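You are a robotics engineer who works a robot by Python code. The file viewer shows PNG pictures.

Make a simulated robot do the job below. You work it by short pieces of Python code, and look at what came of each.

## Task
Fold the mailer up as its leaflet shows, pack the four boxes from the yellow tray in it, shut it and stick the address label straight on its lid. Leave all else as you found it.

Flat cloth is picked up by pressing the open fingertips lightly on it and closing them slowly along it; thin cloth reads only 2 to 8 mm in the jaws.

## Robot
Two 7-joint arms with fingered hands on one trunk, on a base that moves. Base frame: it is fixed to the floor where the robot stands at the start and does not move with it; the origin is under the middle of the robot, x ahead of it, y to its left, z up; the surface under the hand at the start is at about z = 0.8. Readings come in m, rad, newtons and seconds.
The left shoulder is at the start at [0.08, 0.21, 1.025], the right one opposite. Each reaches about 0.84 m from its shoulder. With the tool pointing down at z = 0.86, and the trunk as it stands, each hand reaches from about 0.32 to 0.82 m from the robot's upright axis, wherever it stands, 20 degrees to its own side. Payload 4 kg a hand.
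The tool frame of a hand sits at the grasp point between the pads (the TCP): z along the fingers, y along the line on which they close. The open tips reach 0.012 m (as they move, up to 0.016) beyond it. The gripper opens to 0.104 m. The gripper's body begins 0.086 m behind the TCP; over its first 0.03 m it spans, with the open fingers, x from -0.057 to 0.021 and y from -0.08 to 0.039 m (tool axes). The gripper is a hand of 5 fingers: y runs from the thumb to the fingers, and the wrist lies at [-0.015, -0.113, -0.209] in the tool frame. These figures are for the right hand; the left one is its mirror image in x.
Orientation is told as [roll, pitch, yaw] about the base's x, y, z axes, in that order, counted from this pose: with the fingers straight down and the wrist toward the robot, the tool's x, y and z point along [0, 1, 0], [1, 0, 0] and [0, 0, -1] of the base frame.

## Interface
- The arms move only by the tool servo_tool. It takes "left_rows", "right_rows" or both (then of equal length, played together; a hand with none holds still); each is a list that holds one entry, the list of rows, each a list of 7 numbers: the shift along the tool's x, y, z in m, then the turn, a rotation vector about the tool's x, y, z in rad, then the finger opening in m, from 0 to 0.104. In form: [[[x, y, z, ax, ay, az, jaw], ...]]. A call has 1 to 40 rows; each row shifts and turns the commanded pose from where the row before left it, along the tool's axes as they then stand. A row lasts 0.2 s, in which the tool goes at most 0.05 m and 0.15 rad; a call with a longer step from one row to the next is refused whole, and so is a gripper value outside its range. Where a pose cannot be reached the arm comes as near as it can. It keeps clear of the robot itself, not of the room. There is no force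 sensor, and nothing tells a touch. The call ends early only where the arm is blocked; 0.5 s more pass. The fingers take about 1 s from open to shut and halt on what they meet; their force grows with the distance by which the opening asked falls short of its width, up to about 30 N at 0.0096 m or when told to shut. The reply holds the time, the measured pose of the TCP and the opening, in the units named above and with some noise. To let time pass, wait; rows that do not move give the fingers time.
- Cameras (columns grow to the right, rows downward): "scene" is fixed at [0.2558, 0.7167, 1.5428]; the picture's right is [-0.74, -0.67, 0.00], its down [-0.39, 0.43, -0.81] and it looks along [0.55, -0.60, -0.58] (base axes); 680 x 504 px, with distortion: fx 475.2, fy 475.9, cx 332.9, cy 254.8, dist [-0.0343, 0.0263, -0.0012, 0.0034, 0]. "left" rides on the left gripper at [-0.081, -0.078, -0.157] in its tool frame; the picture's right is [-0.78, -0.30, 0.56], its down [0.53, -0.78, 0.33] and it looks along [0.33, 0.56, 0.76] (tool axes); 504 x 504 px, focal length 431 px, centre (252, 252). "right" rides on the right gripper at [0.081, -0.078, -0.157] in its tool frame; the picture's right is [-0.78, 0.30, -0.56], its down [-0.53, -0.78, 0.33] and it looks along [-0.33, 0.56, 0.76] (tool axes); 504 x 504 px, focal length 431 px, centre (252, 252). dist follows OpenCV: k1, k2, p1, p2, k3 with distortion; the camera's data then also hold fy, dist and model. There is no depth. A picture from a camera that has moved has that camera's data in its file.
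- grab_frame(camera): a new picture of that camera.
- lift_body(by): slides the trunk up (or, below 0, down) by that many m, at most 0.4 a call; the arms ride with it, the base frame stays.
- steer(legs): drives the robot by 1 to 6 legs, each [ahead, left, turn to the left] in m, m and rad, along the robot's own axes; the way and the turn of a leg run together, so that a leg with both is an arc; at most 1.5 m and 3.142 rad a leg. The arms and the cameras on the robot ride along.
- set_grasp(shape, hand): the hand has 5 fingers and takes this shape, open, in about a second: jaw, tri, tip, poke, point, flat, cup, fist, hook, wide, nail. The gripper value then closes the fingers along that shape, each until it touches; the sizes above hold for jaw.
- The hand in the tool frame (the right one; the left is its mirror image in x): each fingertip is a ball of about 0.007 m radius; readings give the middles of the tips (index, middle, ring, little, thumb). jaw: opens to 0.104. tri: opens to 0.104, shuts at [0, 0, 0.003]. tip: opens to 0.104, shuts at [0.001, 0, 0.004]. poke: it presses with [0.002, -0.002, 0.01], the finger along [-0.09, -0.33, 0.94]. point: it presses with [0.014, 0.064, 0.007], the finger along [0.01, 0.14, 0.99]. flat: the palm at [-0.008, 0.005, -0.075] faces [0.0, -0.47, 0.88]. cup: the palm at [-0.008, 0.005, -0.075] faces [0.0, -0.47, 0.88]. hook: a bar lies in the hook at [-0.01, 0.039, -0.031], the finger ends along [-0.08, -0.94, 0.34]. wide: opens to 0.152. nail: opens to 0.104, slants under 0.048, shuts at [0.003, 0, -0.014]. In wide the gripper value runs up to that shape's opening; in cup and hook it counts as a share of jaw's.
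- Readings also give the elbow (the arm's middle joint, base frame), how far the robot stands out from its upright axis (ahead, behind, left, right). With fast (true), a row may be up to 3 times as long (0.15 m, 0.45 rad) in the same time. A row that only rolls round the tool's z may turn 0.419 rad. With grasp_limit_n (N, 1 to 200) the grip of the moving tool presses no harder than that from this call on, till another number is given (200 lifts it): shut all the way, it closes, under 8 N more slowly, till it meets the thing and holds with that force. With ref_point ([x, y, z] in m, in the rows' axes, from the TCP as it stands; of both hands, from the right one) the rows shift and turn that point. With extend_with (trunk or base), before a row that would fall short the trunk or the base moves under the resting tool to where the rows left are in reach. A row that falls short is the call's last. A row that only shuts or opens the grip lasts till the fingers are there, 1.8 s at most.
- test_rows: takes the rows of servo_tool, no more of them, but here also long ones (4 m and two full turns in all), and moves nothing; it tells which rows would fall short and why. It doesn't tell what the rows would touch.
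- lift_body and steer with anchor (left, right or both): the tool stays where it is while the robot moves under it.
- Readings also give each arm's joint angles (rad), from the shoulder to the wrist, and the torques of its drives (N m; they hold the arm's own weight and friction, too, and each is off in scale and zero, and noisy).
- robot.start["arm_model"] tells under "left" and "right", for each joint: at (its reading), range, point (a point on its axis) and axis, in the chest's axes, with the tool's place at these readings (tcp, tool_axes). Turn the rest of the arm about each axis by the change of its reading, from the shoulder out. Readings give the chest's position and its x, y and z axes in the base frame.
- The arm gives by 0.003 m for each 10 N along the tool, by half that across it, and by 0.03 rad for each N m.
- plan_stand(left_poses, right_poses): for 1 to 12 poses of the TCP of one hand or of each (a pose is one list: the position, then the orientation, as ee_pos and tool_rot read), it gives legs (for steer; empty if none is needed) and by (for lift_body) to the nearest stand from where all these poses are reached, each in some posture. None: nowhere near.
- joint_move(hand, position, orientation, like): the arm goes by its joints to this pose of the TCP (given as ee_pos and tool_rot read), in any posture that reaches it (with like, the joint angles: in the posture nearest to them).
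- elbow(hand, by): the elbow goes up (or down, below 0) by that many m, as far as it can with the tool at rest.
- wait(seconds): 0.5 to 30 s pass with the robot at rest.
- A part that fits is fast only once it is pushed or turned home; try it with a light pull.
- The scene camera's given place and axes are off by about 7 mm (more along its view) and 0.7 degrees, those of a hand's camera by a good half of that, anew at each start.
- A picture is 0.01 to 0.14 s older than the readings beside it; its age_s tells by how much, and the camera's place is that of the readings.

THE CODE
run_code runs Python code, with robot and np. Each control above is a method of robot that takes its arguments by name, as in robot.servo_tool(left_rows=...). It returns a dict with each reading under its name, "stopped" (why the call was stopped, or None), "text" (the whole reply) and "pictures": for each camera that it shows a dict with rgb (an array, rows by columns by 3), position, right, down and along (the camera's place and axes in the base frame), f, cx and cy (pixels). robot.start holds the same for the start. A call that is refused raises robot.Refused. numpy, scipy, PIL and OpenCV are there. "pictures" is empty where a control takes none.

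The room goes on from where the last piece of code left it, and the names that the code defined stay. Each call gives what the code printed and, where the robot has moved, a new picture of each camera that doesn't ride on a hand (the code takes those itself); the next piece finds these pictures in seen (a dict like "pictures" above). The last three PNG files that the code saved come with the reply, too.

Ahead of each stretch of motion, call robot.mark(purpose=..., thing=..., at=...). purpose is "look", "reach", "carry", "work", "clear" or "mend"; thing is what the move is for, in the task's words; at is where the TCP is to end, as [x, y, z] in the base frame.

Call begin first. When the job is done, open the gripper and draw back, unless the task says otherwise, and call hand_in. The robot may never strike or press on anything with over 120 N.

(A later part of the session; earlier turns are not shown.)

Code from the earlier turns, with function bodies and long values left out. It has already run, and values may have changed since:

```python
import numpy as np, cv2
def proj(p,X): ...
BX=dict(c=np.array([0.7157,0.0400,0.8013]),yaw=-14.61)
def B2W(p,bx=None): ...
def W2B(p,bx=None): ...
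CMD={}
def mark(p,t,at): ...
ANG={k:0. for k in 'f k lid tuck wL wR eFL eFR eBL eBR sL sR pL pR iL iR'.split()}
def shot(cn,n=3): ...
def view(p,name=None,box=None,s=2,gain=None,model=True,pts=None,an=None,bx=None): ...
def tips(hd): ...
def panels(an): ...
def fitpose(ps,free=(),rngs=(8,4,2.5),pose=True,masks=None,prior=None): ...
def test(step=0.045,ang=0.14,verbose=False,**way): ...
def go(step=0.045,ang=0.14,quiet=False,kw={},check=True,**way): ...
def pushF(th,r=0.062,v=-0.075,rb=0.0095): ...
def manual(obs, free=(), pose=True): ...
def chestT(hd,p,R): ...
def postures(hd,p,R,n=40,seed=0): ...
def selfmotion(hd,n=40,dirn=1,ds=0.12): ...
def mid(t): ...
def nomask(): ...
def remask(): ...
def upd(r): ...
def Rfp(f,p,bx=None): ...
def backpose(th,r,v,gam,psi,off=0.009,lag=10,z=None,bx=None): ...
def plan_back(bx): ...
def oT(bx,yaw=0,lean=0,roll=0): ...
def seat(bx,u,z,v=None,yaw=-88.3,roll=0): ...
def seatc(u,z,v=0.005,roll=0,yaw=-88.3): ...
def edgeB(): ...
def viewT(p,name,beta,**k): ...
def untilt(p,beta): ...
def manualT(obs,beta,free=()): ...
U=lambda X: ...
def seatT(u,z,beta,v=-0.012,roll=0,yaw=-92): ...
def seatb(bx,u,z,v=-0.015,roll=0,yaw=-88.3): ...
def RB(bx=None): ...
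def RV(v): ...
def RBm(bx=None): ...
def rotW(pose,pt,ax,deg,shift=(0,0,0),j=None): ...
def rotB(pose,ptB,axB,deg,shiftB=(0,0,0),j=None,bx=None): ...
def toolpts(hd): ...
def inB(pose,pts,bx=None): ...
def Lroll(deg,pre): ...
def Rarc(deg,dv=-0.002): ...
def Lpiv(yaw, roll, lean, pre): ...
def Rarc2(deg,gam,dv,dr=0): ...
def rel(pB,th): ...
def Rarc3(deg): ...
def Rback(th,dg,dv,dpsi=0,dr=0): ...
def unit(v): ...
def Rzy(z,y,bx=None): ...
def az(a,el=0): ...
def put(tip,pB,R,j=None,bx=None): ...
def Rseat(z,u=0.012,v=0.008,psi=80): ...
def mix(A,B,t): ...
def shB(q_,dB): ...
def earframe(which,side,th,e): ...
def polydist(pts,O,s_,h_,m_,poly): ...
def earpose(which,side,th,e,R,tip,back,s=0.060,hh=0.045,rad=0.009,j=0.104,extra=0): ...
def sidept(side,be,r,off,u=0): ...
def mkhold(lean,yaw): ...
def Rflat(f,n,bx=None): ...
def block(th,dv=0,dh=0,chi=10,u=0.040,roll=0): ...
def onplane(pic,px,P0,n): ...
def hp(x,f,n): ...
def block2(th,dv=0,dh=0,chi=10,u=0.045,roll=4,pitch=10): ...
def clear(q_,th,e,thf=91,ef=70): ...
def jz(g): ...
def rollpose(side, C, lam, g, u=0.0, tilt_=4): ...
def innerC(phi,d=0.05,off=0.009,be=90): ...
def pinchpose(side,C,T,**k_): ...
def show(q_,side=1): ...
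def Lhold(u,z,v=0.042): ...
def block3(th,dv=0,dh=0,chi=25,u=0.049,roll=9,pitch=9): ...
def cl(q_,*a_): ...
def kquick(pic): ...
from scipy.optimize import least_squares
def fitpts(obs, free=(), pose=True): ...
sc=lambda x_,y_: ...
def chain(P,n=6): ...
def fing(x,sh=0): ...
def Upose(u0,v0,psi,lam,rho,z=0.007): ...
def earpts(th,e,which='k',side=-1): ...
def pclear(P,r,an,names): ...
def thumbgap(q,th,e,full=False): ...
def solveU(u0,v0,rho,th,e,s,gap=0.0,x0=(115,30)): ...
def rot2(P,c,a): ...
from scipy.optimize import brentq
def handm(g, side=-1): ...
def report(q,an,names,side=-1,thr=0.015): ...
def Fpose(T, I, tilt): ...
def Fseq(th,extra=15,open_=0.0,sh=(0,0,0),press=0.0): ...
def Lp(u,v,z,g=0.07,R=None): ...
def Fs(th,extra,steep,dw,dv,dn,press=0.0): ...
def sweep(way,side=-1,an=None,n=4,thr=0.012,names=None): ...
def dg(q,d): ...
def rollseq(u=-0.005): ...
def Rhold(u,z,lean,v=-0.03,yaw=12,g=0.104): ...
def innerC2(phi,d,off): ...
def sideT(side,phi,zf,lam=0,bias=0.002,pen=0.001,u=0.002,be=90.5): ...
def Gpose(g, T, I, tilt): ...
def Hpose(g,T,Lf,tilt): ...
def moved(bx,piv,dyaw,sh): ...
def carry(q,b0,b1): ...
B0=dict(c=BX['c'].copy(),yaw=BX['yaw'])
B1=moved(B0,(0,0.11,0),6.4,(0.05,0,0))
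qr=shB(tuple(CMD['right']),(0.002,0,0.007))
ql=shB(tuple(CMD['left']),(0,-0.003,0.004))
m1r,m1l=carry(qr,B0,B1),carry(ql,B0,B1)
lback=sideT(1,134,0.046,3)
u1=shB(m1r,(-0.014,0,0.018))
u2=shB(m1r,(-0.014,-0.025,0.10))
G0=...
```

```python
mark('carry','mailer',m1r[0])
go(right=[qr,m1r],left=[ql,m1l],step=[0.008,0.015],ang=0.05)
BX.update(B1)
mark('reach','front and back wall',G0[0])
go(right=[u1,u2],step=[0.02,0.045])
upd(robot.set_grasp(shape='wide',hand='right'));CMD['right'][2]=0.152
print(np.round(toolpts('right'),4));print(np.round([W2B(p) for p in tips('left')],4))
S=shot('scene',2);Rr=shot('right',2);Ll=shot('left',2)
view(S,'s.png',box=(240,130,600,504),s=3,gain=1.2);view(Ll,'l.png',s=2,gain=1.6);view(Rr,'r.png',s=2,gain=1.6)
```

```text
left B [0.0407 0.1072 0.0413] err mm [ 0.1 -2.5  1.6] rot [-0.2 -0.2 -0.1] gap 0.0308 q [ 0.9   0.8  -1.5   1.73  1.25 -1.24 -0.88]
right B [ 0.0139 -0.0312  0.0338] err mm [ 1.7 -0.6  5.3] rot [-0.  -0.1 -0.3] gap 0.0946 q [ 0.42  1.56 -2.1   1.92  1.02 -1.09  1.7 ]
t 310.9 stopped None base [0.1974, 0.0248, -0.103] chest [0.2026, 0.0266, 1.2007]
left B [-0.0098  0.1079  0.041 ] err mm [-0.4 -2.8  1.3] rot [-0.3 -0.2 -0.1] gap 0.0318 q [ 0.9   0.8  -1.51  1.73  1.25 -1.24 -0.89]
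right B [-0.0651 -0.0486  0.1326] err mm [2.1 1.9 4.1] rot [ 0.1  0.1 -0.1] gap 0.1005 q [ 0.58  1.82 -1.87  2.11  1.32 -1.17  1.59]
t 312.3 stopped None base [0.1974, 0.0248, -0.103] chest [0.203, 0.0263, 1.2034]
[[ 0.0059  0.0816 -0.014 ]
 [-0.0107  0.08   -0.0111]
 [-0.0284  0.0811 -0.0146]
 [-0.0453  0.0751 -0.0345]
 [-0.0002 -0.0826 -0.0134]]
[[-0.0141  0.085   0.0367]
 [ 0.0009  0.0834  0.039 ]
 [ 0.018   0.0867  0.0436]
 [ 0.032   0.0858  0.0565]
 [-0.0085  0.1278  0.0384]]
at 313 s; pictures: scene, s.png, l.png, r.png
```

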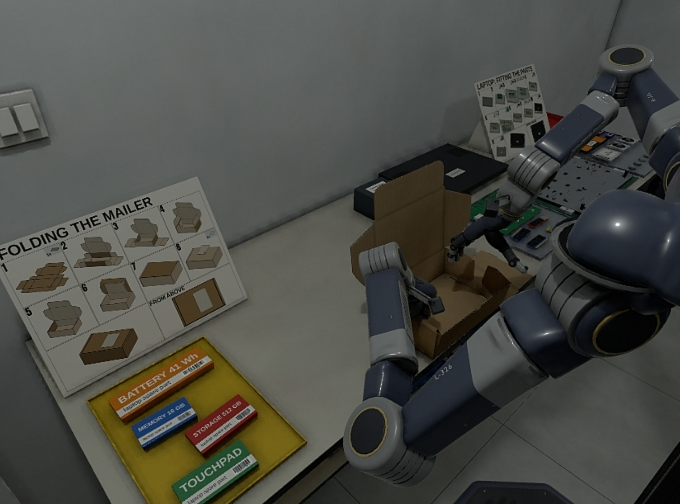

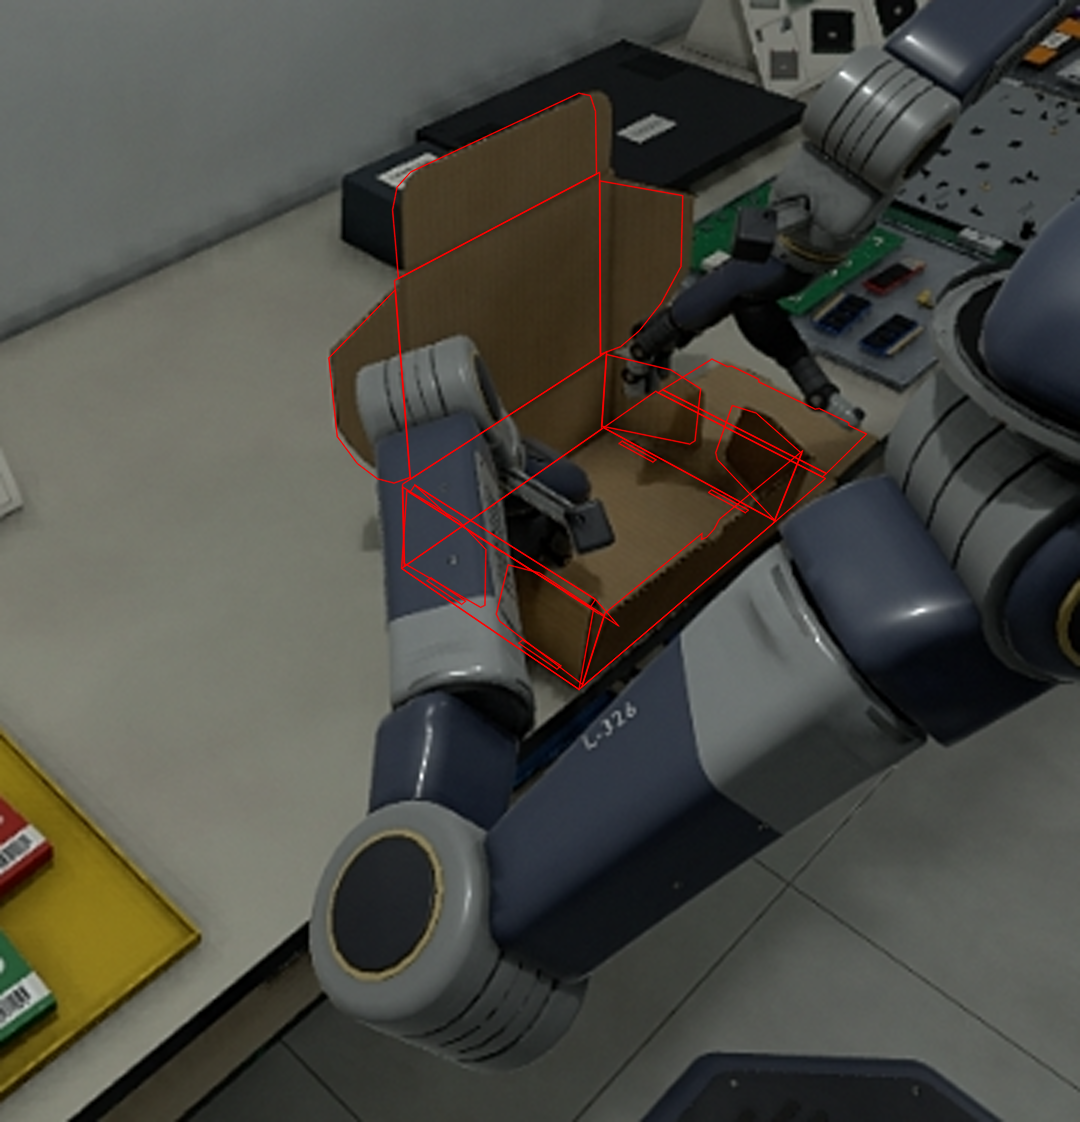

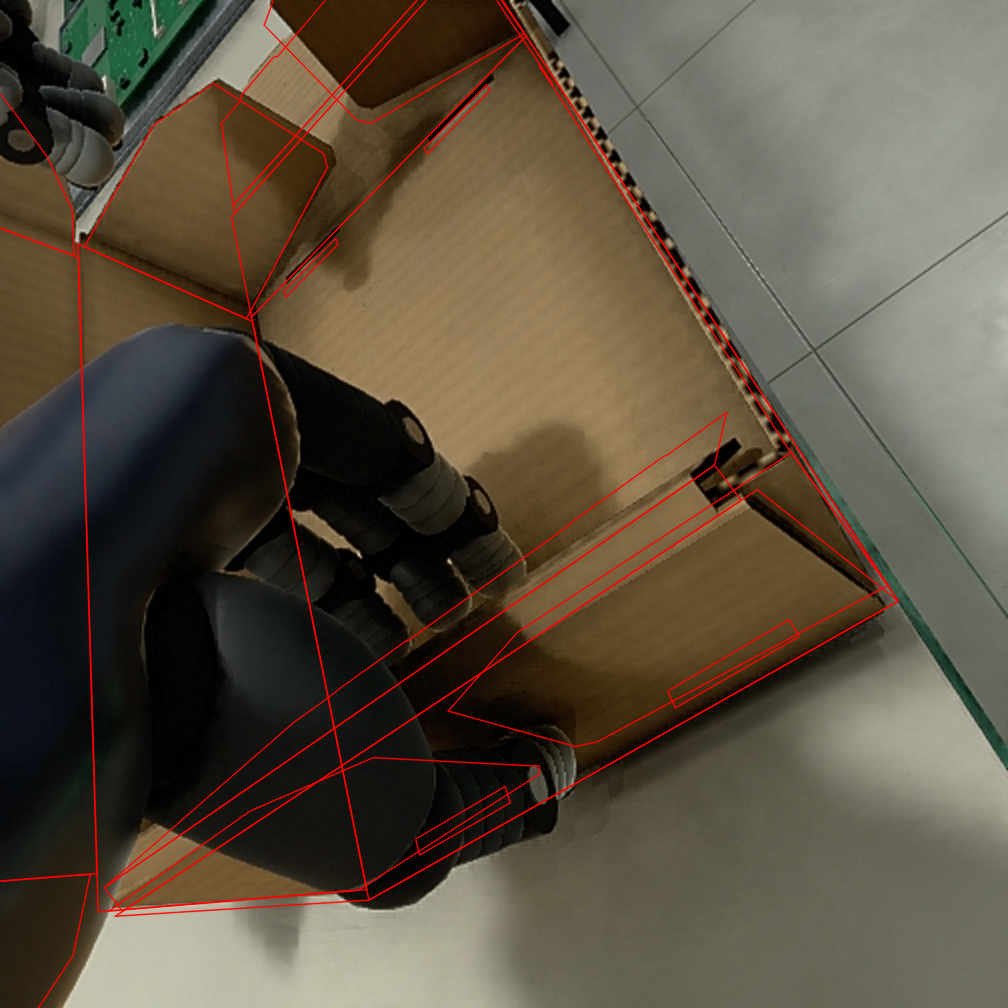

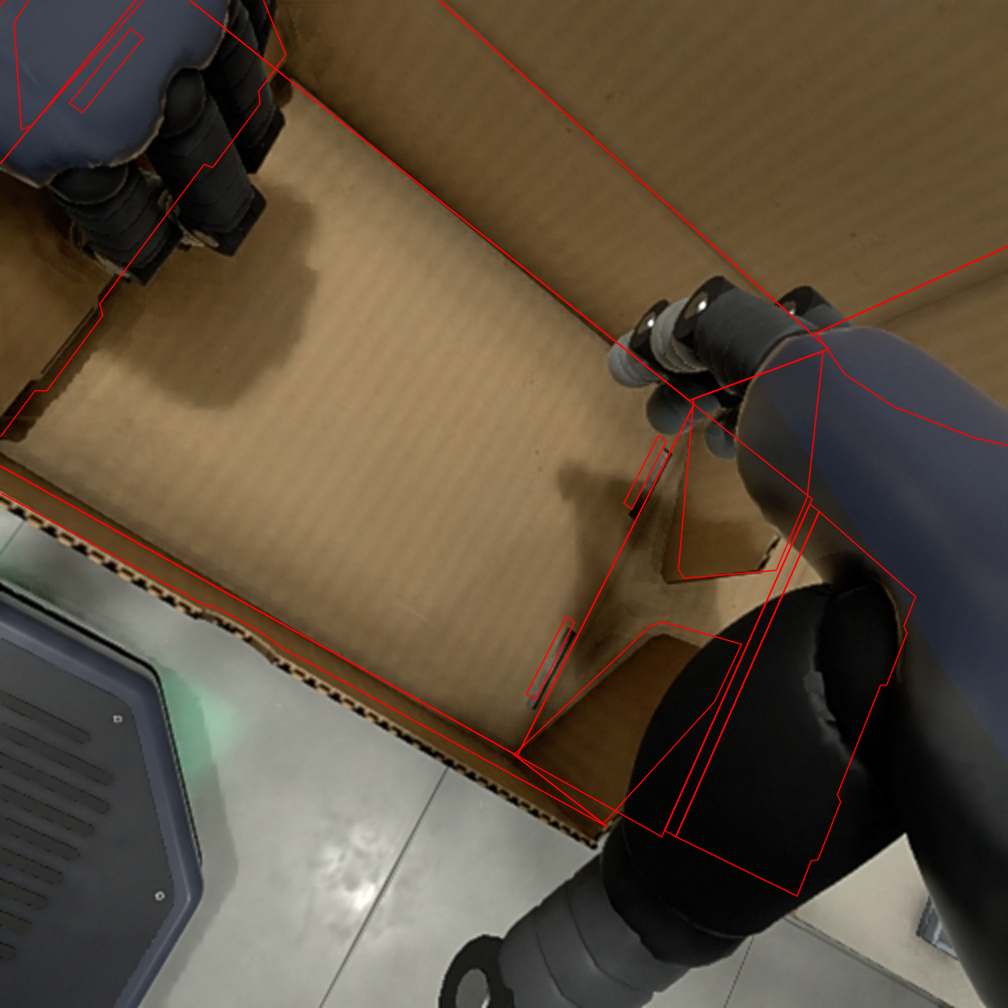

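```python
ANG.update(f=82.5,k=85.5,eBR=72,eFR=68,iL=94)
fitpose([S,Rr,Ll],free=('k','lid','f','eBR','eFR'),rngs=(8,4,2.5))
view(Ll,'l0.png',box=(280,180,460,330),s=7,model=False,gain=1.9);view(Rr,'r.png',s=2,gain=1.6)
view(S,'s.png',box=(350,230,540,380),s=6,gain=1.8)
```

```text
fit [348, 119, 136] {'c': array([ 0.6149, -0.0594,  0.8022]), 'yaw': np.float64(-6.384243224344142)} {'k': 83.9, 'lid': -3.1, 'f': 82.2, 'eBR': 75.9, 'eFR': 68.8} rms 0.82
at 313 s; pictures: l0.png, r.png, s.png
```

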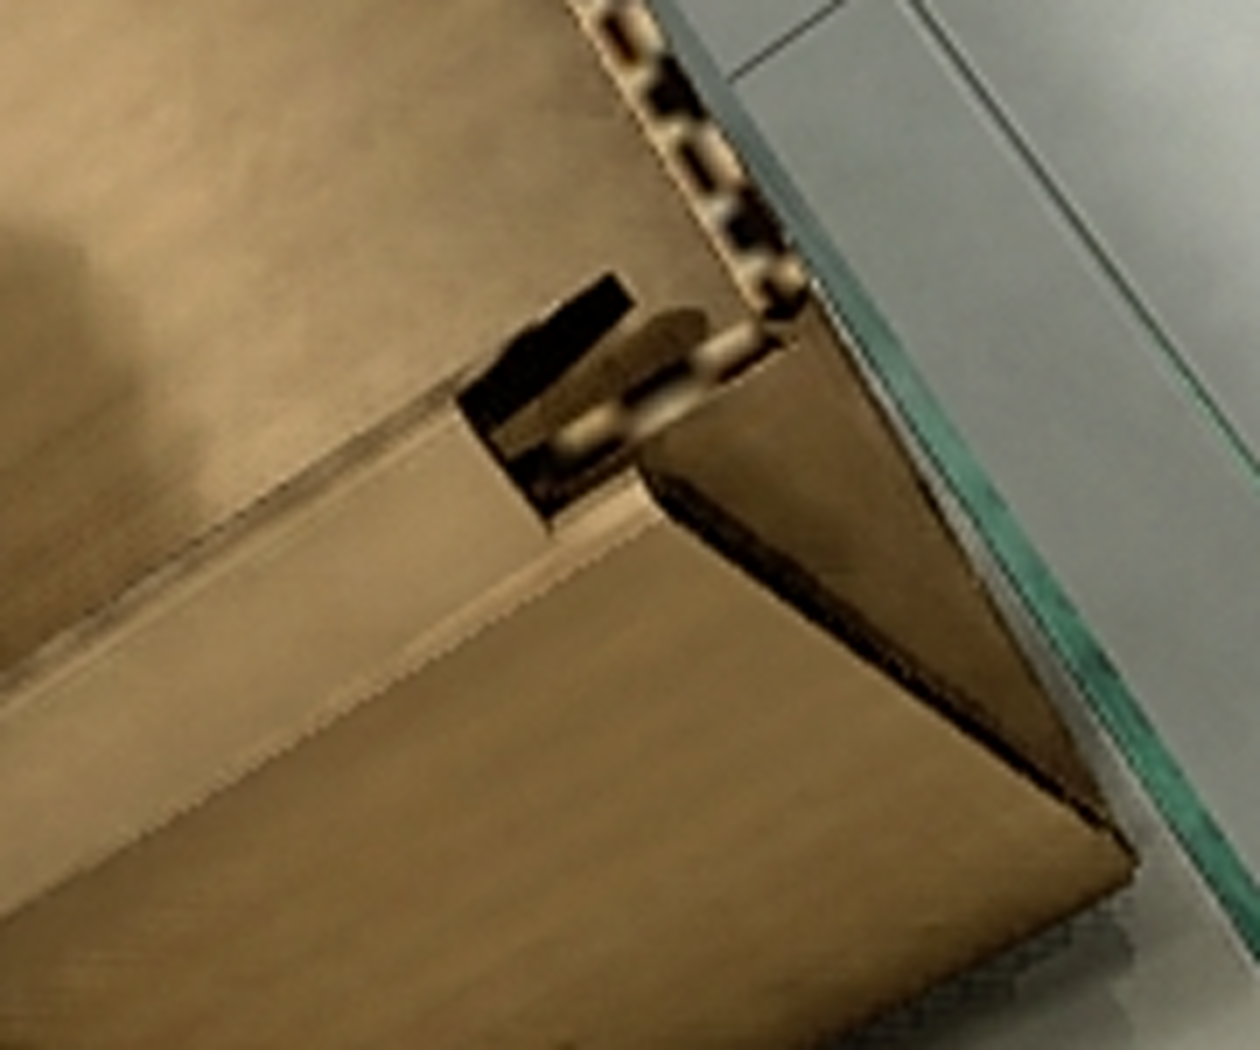

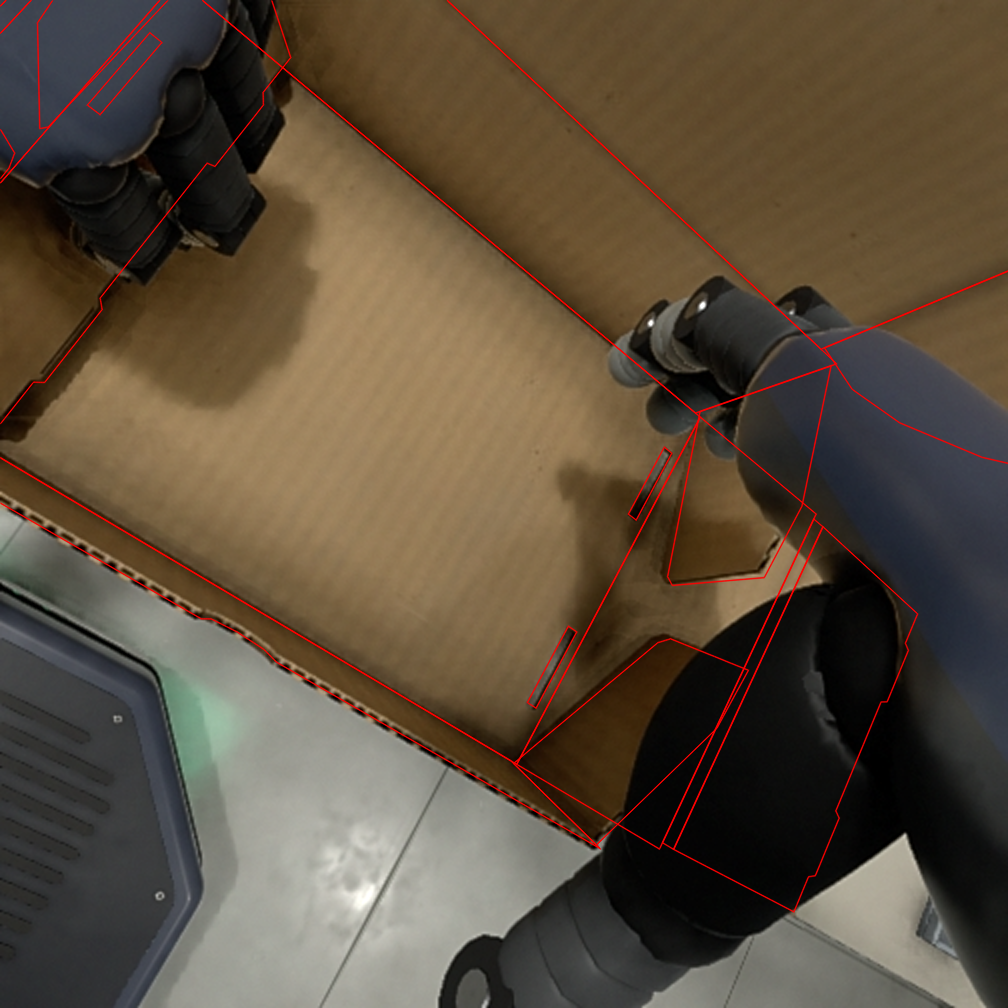

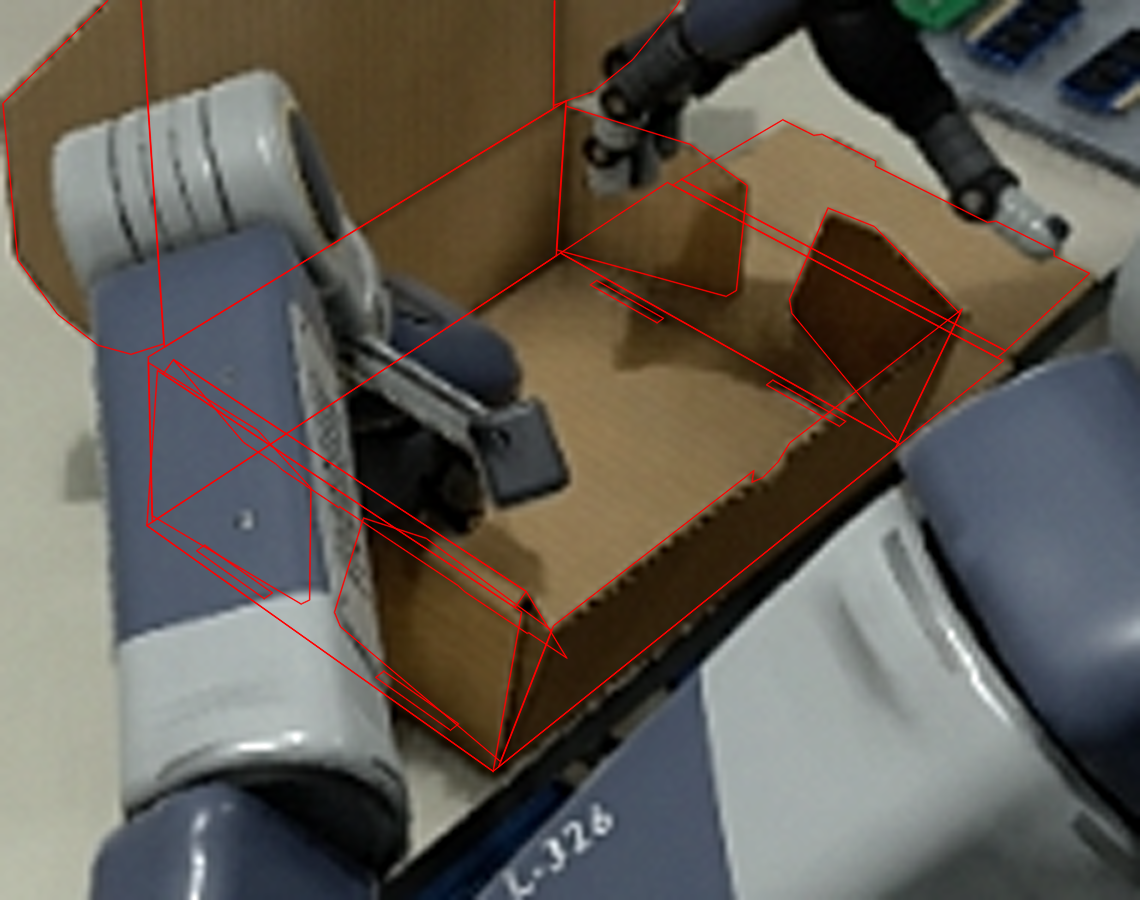

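```python
_handm=handm
def handm(g,side=-1):
    H=_handm(g,side);t_=max(0,(g-0.104)/0.048)
    P=H['l'].copy();w_=np.linspace(1,0,len(P));P[:,1]-=(0.002+0.006*t_)*w_;P[:,0]+=side*0.002*t_*w_;H['l']=P
    return H
G1=Hpose(0.152,(-0.112,-0.115,0.058),(0.05,-0.131,0.091),9)
G0=shB(G1,(-0.004,-0.055,0.005));u2=tuple(CMD['right']);u3=shB(mix(u2,G0,0.5),(0.0,-0.065,0.05))
Ga=shB(G1,(-0.002,-0.006,0.001))
print(np.round(inB(G1,handm(G1[2])['l'][[0,4,8],:3]),3).tolist(),report(G1,ANG,['k','lid','wR','eBR','eFR','f']))
sweep([u2,u3,G0,Ga],names=['k','lid','wR','eFR','f','eBR'])
lback=sideT(1,136,0.044,3);show(lback)
go(right=[u3,G0,Ga],left=[None,None,lback],step=[0.045,0.045,0.02])
print(np.round([W2B(p) for p in tips('right')],4));print(np.round([W2B(p) for p in tips('left')],4))
S=shot('scene',2);Rr=shot('right',2);Ll=shot('left',2)
view(S,'s.png',box=(350,230,540,380),s=6,gain=1.8);view(Ll,'l.png',s=2,gain=1.6);view(Rr,'r.png',s=2,gain=1.6)
```

```text
[[0.052, -0.118, 0.089], [0.052, -0.131, 0.091], [0.046, -0.148, 0.092]] l[eBR:9@5] t[eFR:-1@4 f:-1@4]
2 0.75 l[eBR:10@0]
2 1.0 l[eBR:9@2] t[eFR:6@4 f:6@4]
0.045 [[0.002, 0.077, 0.044], [-0.009, 0.137, 0.041], [-0.007, 0.106, 0.125], [-0.009, 0.23, 0.252], [-0.101, 0.192, 0.196]]
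left B [-0.0094  0.1062  0.0508] err mm [ 0.1 -0.5  1.7] rot [-0.3 -0.1 -0.2] gap 0.0457 q [ 0.9   0.79 -1.47  1.71  1.31 -1.24 -0.95]
right B [-0.0389 -0.0966  0.094 ] err mm [ 1.3 -1.2  1.8] rot [-0.1  0.5 -0.1] gap 0.1519 q [ 1.61 -0.06 -0.94  1.44  1.6  -1.75 -0.61]
t 318.1 stopped None base [0.1974, 0.0248, -0.103] chest [0.2026, 0.0262, 1.2034]
[[ 0.0331 -0.0969  0.1354]
 [ 0.0415 -0.0978  0.1209]
 [ 0.0488 -0.1034  0.106 ]
 [ 0.0525 -0.1253  0.0903]
 [-0.1117 -0.1249  0.0623]]
[[-0.0148  0.0739  0.0483]
 [ 0.0016  0.0739  0.0485]
 [ 0.0182  0.0762  0.0543]
 [ 0.0325  0.0751  0.0677]
 [-0.0093  0.1367  0.0464]]
at 318 s; pictures: scene, s.png, l.png, r.png
```

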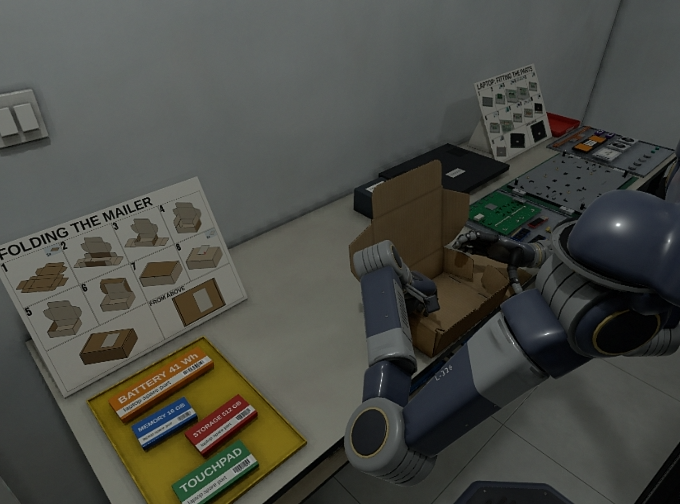

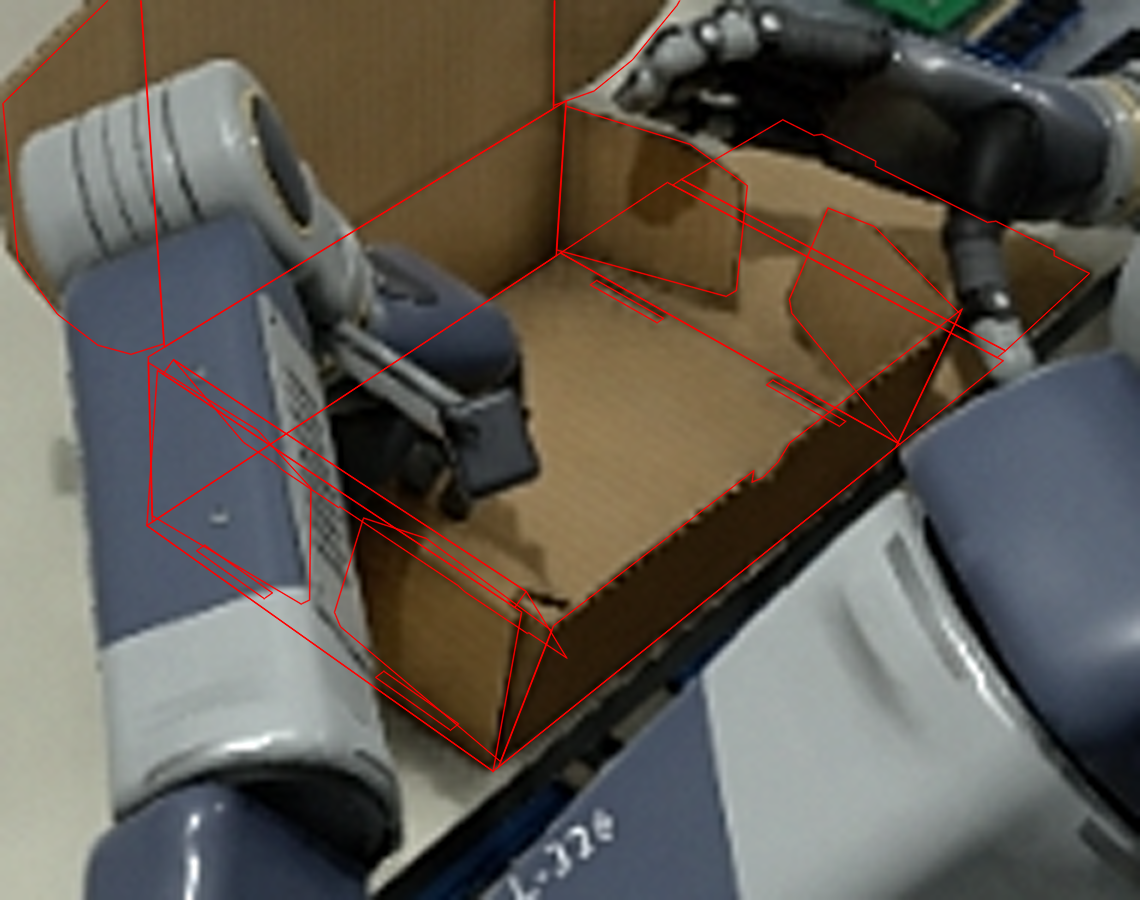

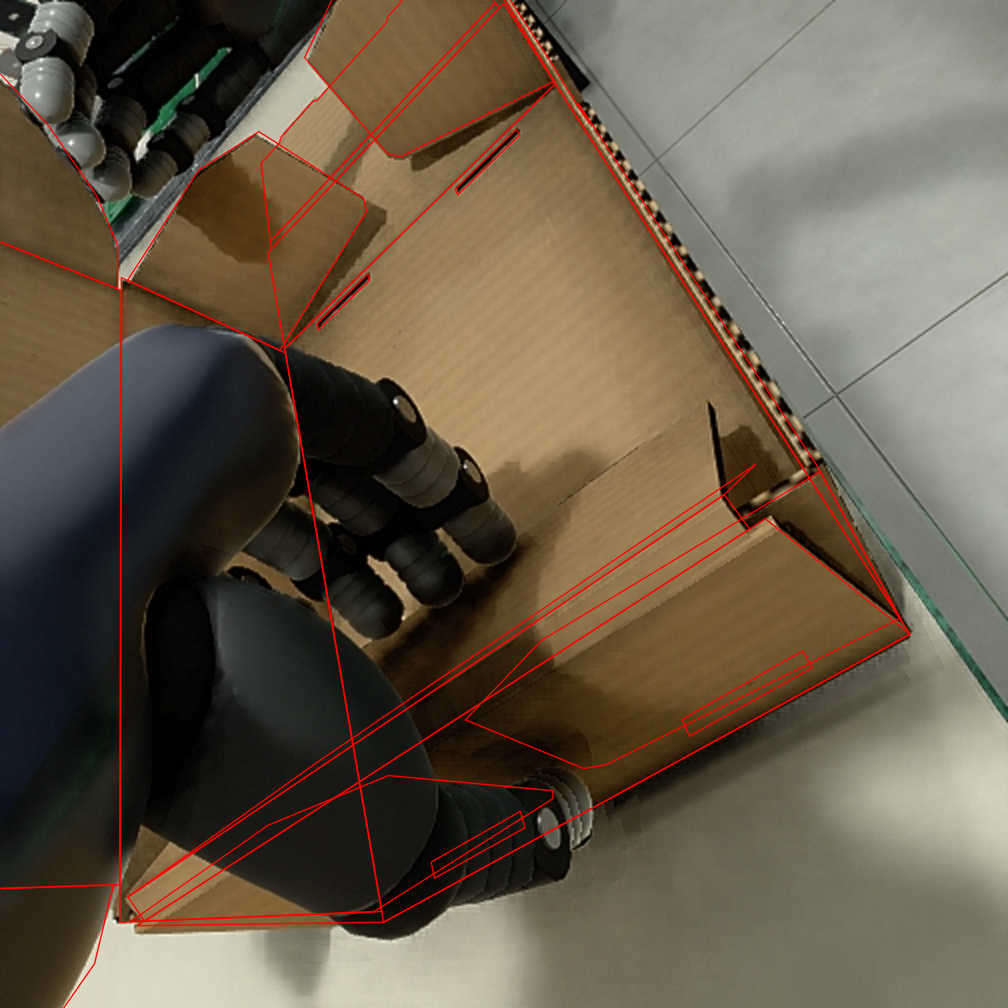

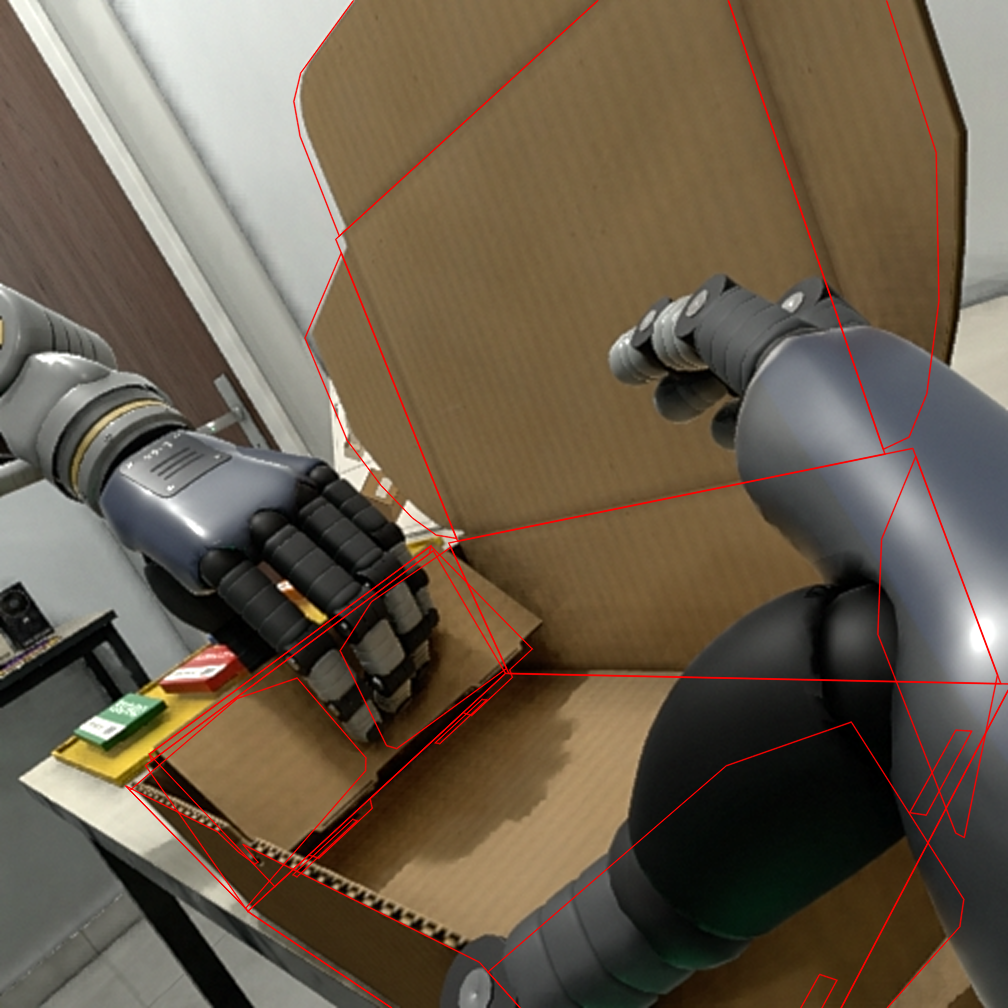

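```python
def Hp(T,Lt,tilt=9):
    def f_(g): H=handm(g);return np.linalg.norm(H['l'][0,:3]-H['t'][0,:3])-np.linalg.norm(np.array(Lt)-np.array(T))
    g=0.152 if f_(0.152)<0 else brentq(f_,0.08,0.152)
    H=handm(g);a_=H['t'][0,:3];b_=H['l'][0,:3]
    dT=unit(b_-a_);dB=unit(np.array(Lt)-np.array(T))
    zT=unit(np.array([0,0,1.])-dT*dT[2]);zB=np.array(az(90,-tilt));zB=unit(zB-dB*(zB@dB))
    R_=RBm()@np.column_stack([dB,zB,np.cross(dB,zB)])@np.column_stack([dT,zT,np.cross(dT,zT)]).T
    return put(a_,T,R_,g)
G2=Hp((-0.113,-0.114,0.058),(0.050,-0.116,0.081));G3=Hp((-0.099,-0.113,0.058),(0.046,-0.116,0.067))
print(G2[2],G3[2],report(G2,ANG,['k','lid','wR','eBR','eFR','f']),'|',report(G3,dict(ANG,k=90,f=90),['k','lid','wR','eBR','eFR','f']))
Wn=[sideT(1,p,zf,lam,bias=0.001) for p,zf,lam in ((148,0.036,2),(160,0.030,0),(170,0.027,0),(180,0.026,0))]
Wn[-1]=(Wn[-1][0],Wn[-1][1],0.002)
for q in Wn: show(q)
mark('work','front and back wall and left inner side wall',Wn[-1][0])
go(right=[G2,G3,None,None,None,None,None],left=[None,None,None]+Wn,step=0.005,ang=0.05)
print(np.round([W2B(p) for p in tips('right')],4));print(np.round([W2B(p) for p in tips('left')],4))
S=shot('scene',1);Rr=shot('right',1);Ll=shot('left',1)
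ANG.update(k=90,f=90,pL=90,iL=90,sL=90)
view(S,'s.png',box=(350,230,540,380),s=6,gain=1.8);view(Ll,'l.png',s=2,gain=1.6);view(Rr,'r.png',s=2,gain=1.6,model=False)
```

```text
0.14945861134894162 0.12680913430199203 r[eBR:11@9] l[eBR:1@5] t[eFR:-1@4 f:-1@4] | r[eBR:5@8] l[eBR:-6@4] t[eFR:-1@3 f:-1@3]
0.037 [[0.002, 0.085, 0.036], [-0.009, 0.137, 0.034], [-0.007, 0.108, 0.117], [-0.009, 0.231, 0.247], [-0.101, 0.194, 0.19]]
0.027 [[0.002, 0.095, 0.03], [-0.009, 0.137, 0.03], [-0.007, 0.11, 0.111], [-0.009, 0.228, 0.245], [-0.101, 0.193, 0.187]]
0.017 [[0.002, 0.103, 0.027], [-0.009, 0.135, 0.027], [-0.007, 0.114, 0.107], [-0.009, 0.232, 0.241], [-0.101, 0.197, 0.183]]
0.002 [[0.002, 0.115, 0.027], [-0.009, 0.132, 0.027], [-0.007, 0.118, 0.105], [-0.009, 0.236, 0.239], [-0.101, 0.201, 0.181]]
left B [-0.011   0.1153  0.0411] err mm [-1.8 -7.3 11.6] rot [-1.8 -0.3  0. ] gap 0.0269 q [ 0.92  0.8  -1.5   1.7   1.3  -1.23 -0.96]
right B [-0.0331 -0.0981  0.0848] err mm [ 0.1 -0.5  3.2] rot [-0.  -0.1  0. ] gap 0.1322 q [ 1.58 -0.02 -0.97  1.4   1.61 -1.7  -0.56]
t 321.3 stopped None base [0.1974, 0.0247, -0.103] chest [0.2011, 0.026, 1.2024]
[[ 0.028  -0.0899  0.114 ]
 [ 0.0376 -0.0931  0.0993]
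 [ 0.0439 -0.097   0.085 ]
 [ 0.0503 -0.1192  0.0741]
 [-0.0922 -0.1104  0.0624]]
[[-0.0168  0.093   0.037 ]
 [ 0.      0.0928  0.0398]
 [ 0.0157  0.0963  0.0428]
 [ 0.0305  0.0963  0.0572]
 [-0.0109  0.1284  0.041 ]]
at 321 s; pictures: scene, s.png, l.png, r.png
```

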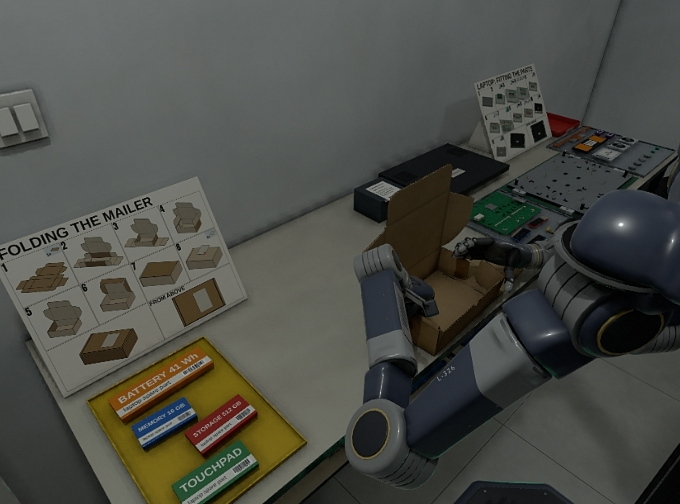

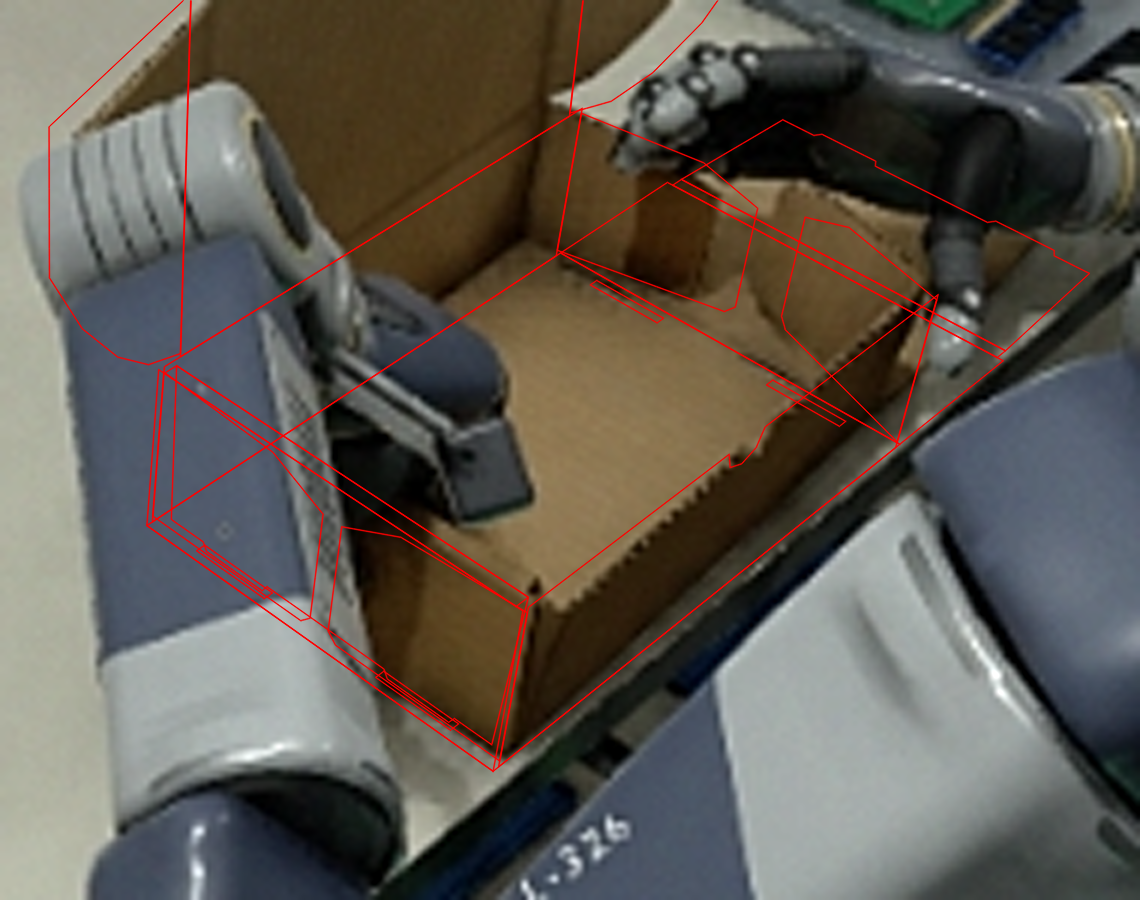

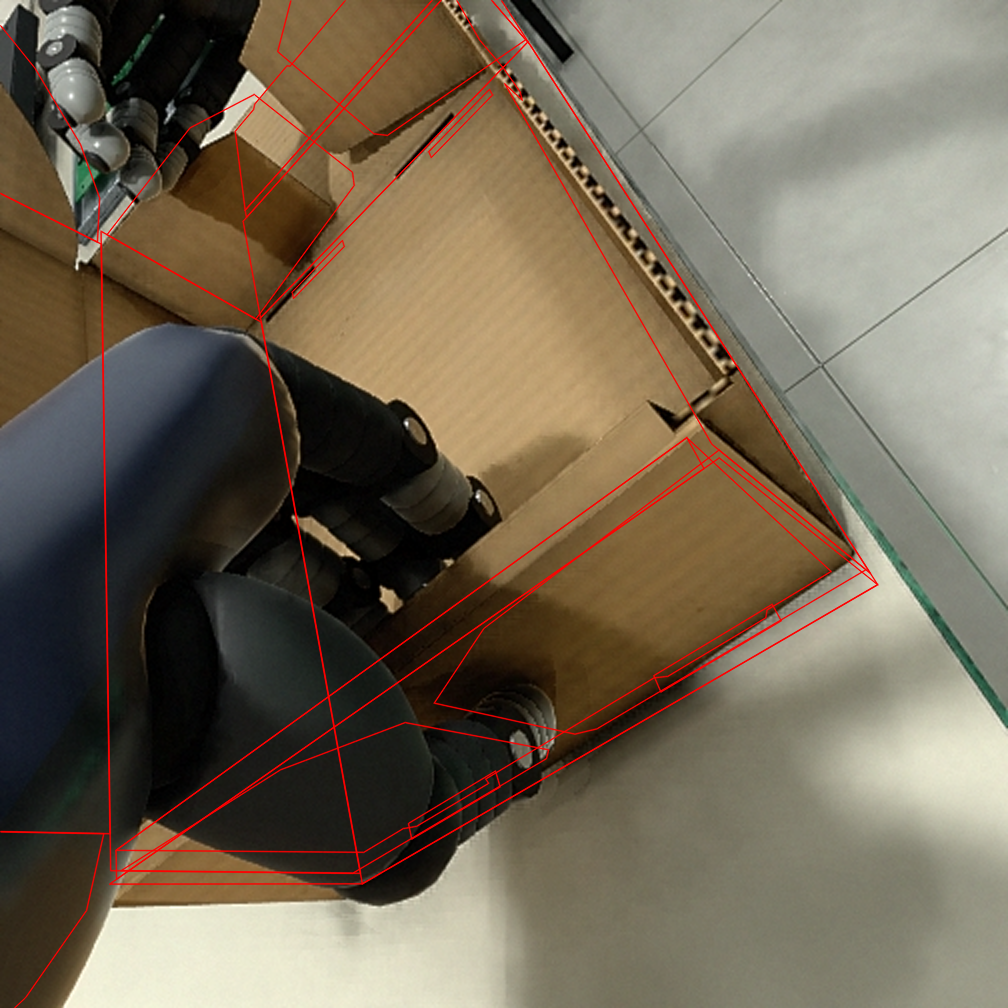

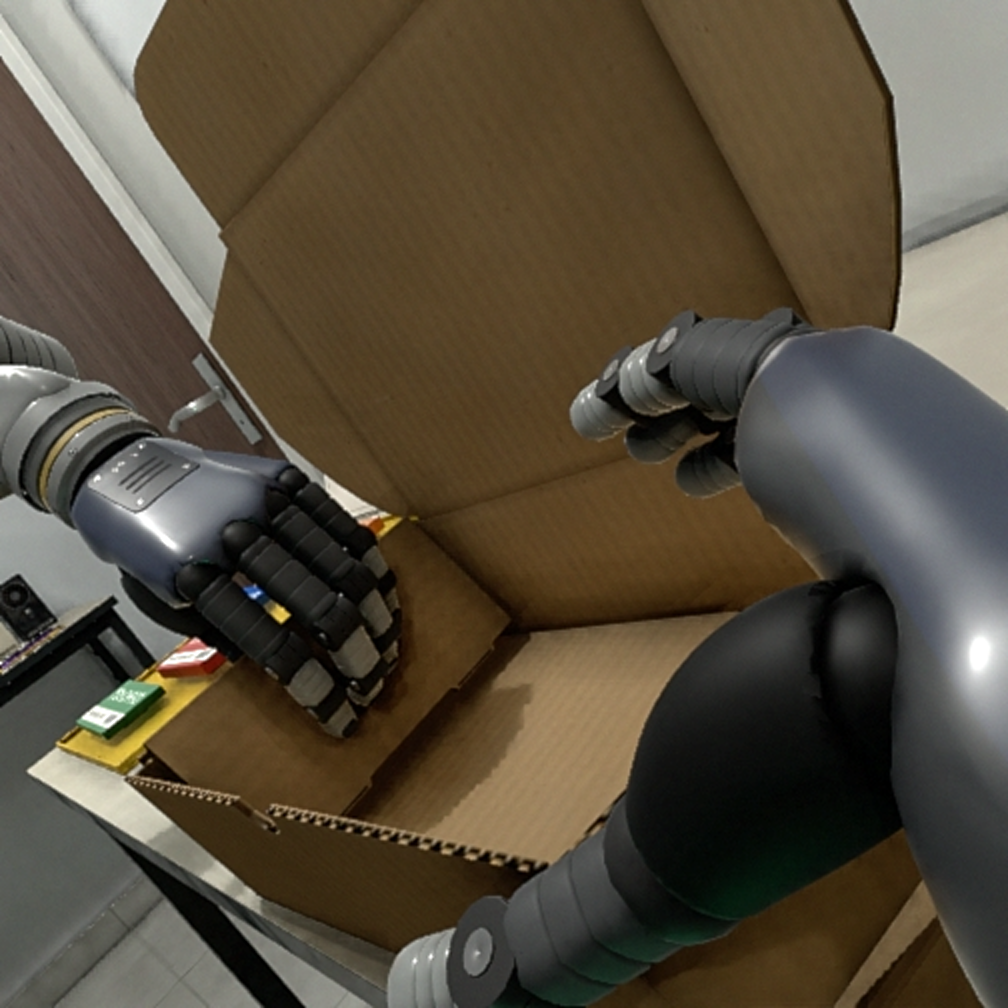

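```python
def fit6(obs,free=(),tilt=True):
    x0=np.r_[BX['c'][:2],BX['yaw']/100,0,0,0,[ANG[k]/100 for k in free]]
    def res(x):
        an=dict(ANG);an.update({k:x[6+i]*100 for i,k in enumerate(free)});P=panels(an)
        M=RV(np.array([0,0,np.radians(x[2]*100)]))@RV(np.array([x[4],x[5],0]));c=np.r_[x[:2],0.8022+x[3]]
        return np.r_[np.concatenate([np.ravel(proj(p,c+M@P[n][i]))-np.array(px) for p,n,i,px in obs]),x[3:6]*([100,10,10] if tilt else [1e5,1e4,1e4])]
    so=least_squares(res,x0);x=so.x
    print('c',np.round(x[:2],4),'yaw',round(x[2]*100,1),'dz',round(x[3],4),'roll,pitch',np.round(np.degrees(x[4:6]),1),{k:round(x[6+i]*100,1) for i,k in enumerate(free)},np.round(so.fun,1))
    return x
obs=[(S,'base',1,(437.5,269.5)),(S,'k',1,(441.2,246.2)),(S,'f',7,(441.7,330.7)),(S,'base',3,(433.3,355.7)),(S,'f',1,(502,277)),
 (Ll,'base',3,(426,277)),(Ll,'f',7,(367,186)),(Ll,'sL',1,(350,210)),(Ll,'k',1,(39,134)),(Ll,'base',1,(124.5,166)),(Ll,'base',0,(246,36))]
x=fit6(obs,free=('k','f','sL'))
```

```text
c [ 0.6227 -0.0662] yaw -3.1 dz -0.0035 roll,pitch [ 0.2 -0.7] {'k': np.float64(85.5), 'f': np.float64(83.7), 'sL': np.float64(89.5)} [ 0.6  0.1 -1.3 -1.3  2.3  1.   0.8  0.7  3.5  0.2 -0.5 -0.8 -0.4  0.8 -0.1  0.1  0.6 -0.3 -2.7  4.   2.7 -1.9 -0.4  0.  -0.1]
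at 321 s; pictures: none, as the robot has not moved
```

```python
upd(robot.wait(seconds=0.5))
S=shot('scene',3);Rr=shot('right',2);Ll=shot('left',2)
BX['c'][:2]=(0.6235,-0.0645);BX['yaw']=-2.0;ANG.update(k=90,f=83,lid=0,pL=60,iL=92,sL=89.5,eBR=76)
fitpose([S],free=('k','lid','f'),rngs=(14,8,4,2.5))
view(S,'s.png',box=(330,140,560,380),s=5,gain=1.6);view(Ll,'l.png',s=2,gain=1.6);view(Rr,'r.png',s=2,gain=1.6)
```

```text
fit [318] {'c': array([ 0.6252, -0.0637,  0.8022]), 'yaw': np.float64(-2.4762705047267493)} {'k': 92.6, 'lid': -2.6, 'f': 81.1} rms 0.71
at 322 s; pictures: scene, s.png, l.png, r.png
```

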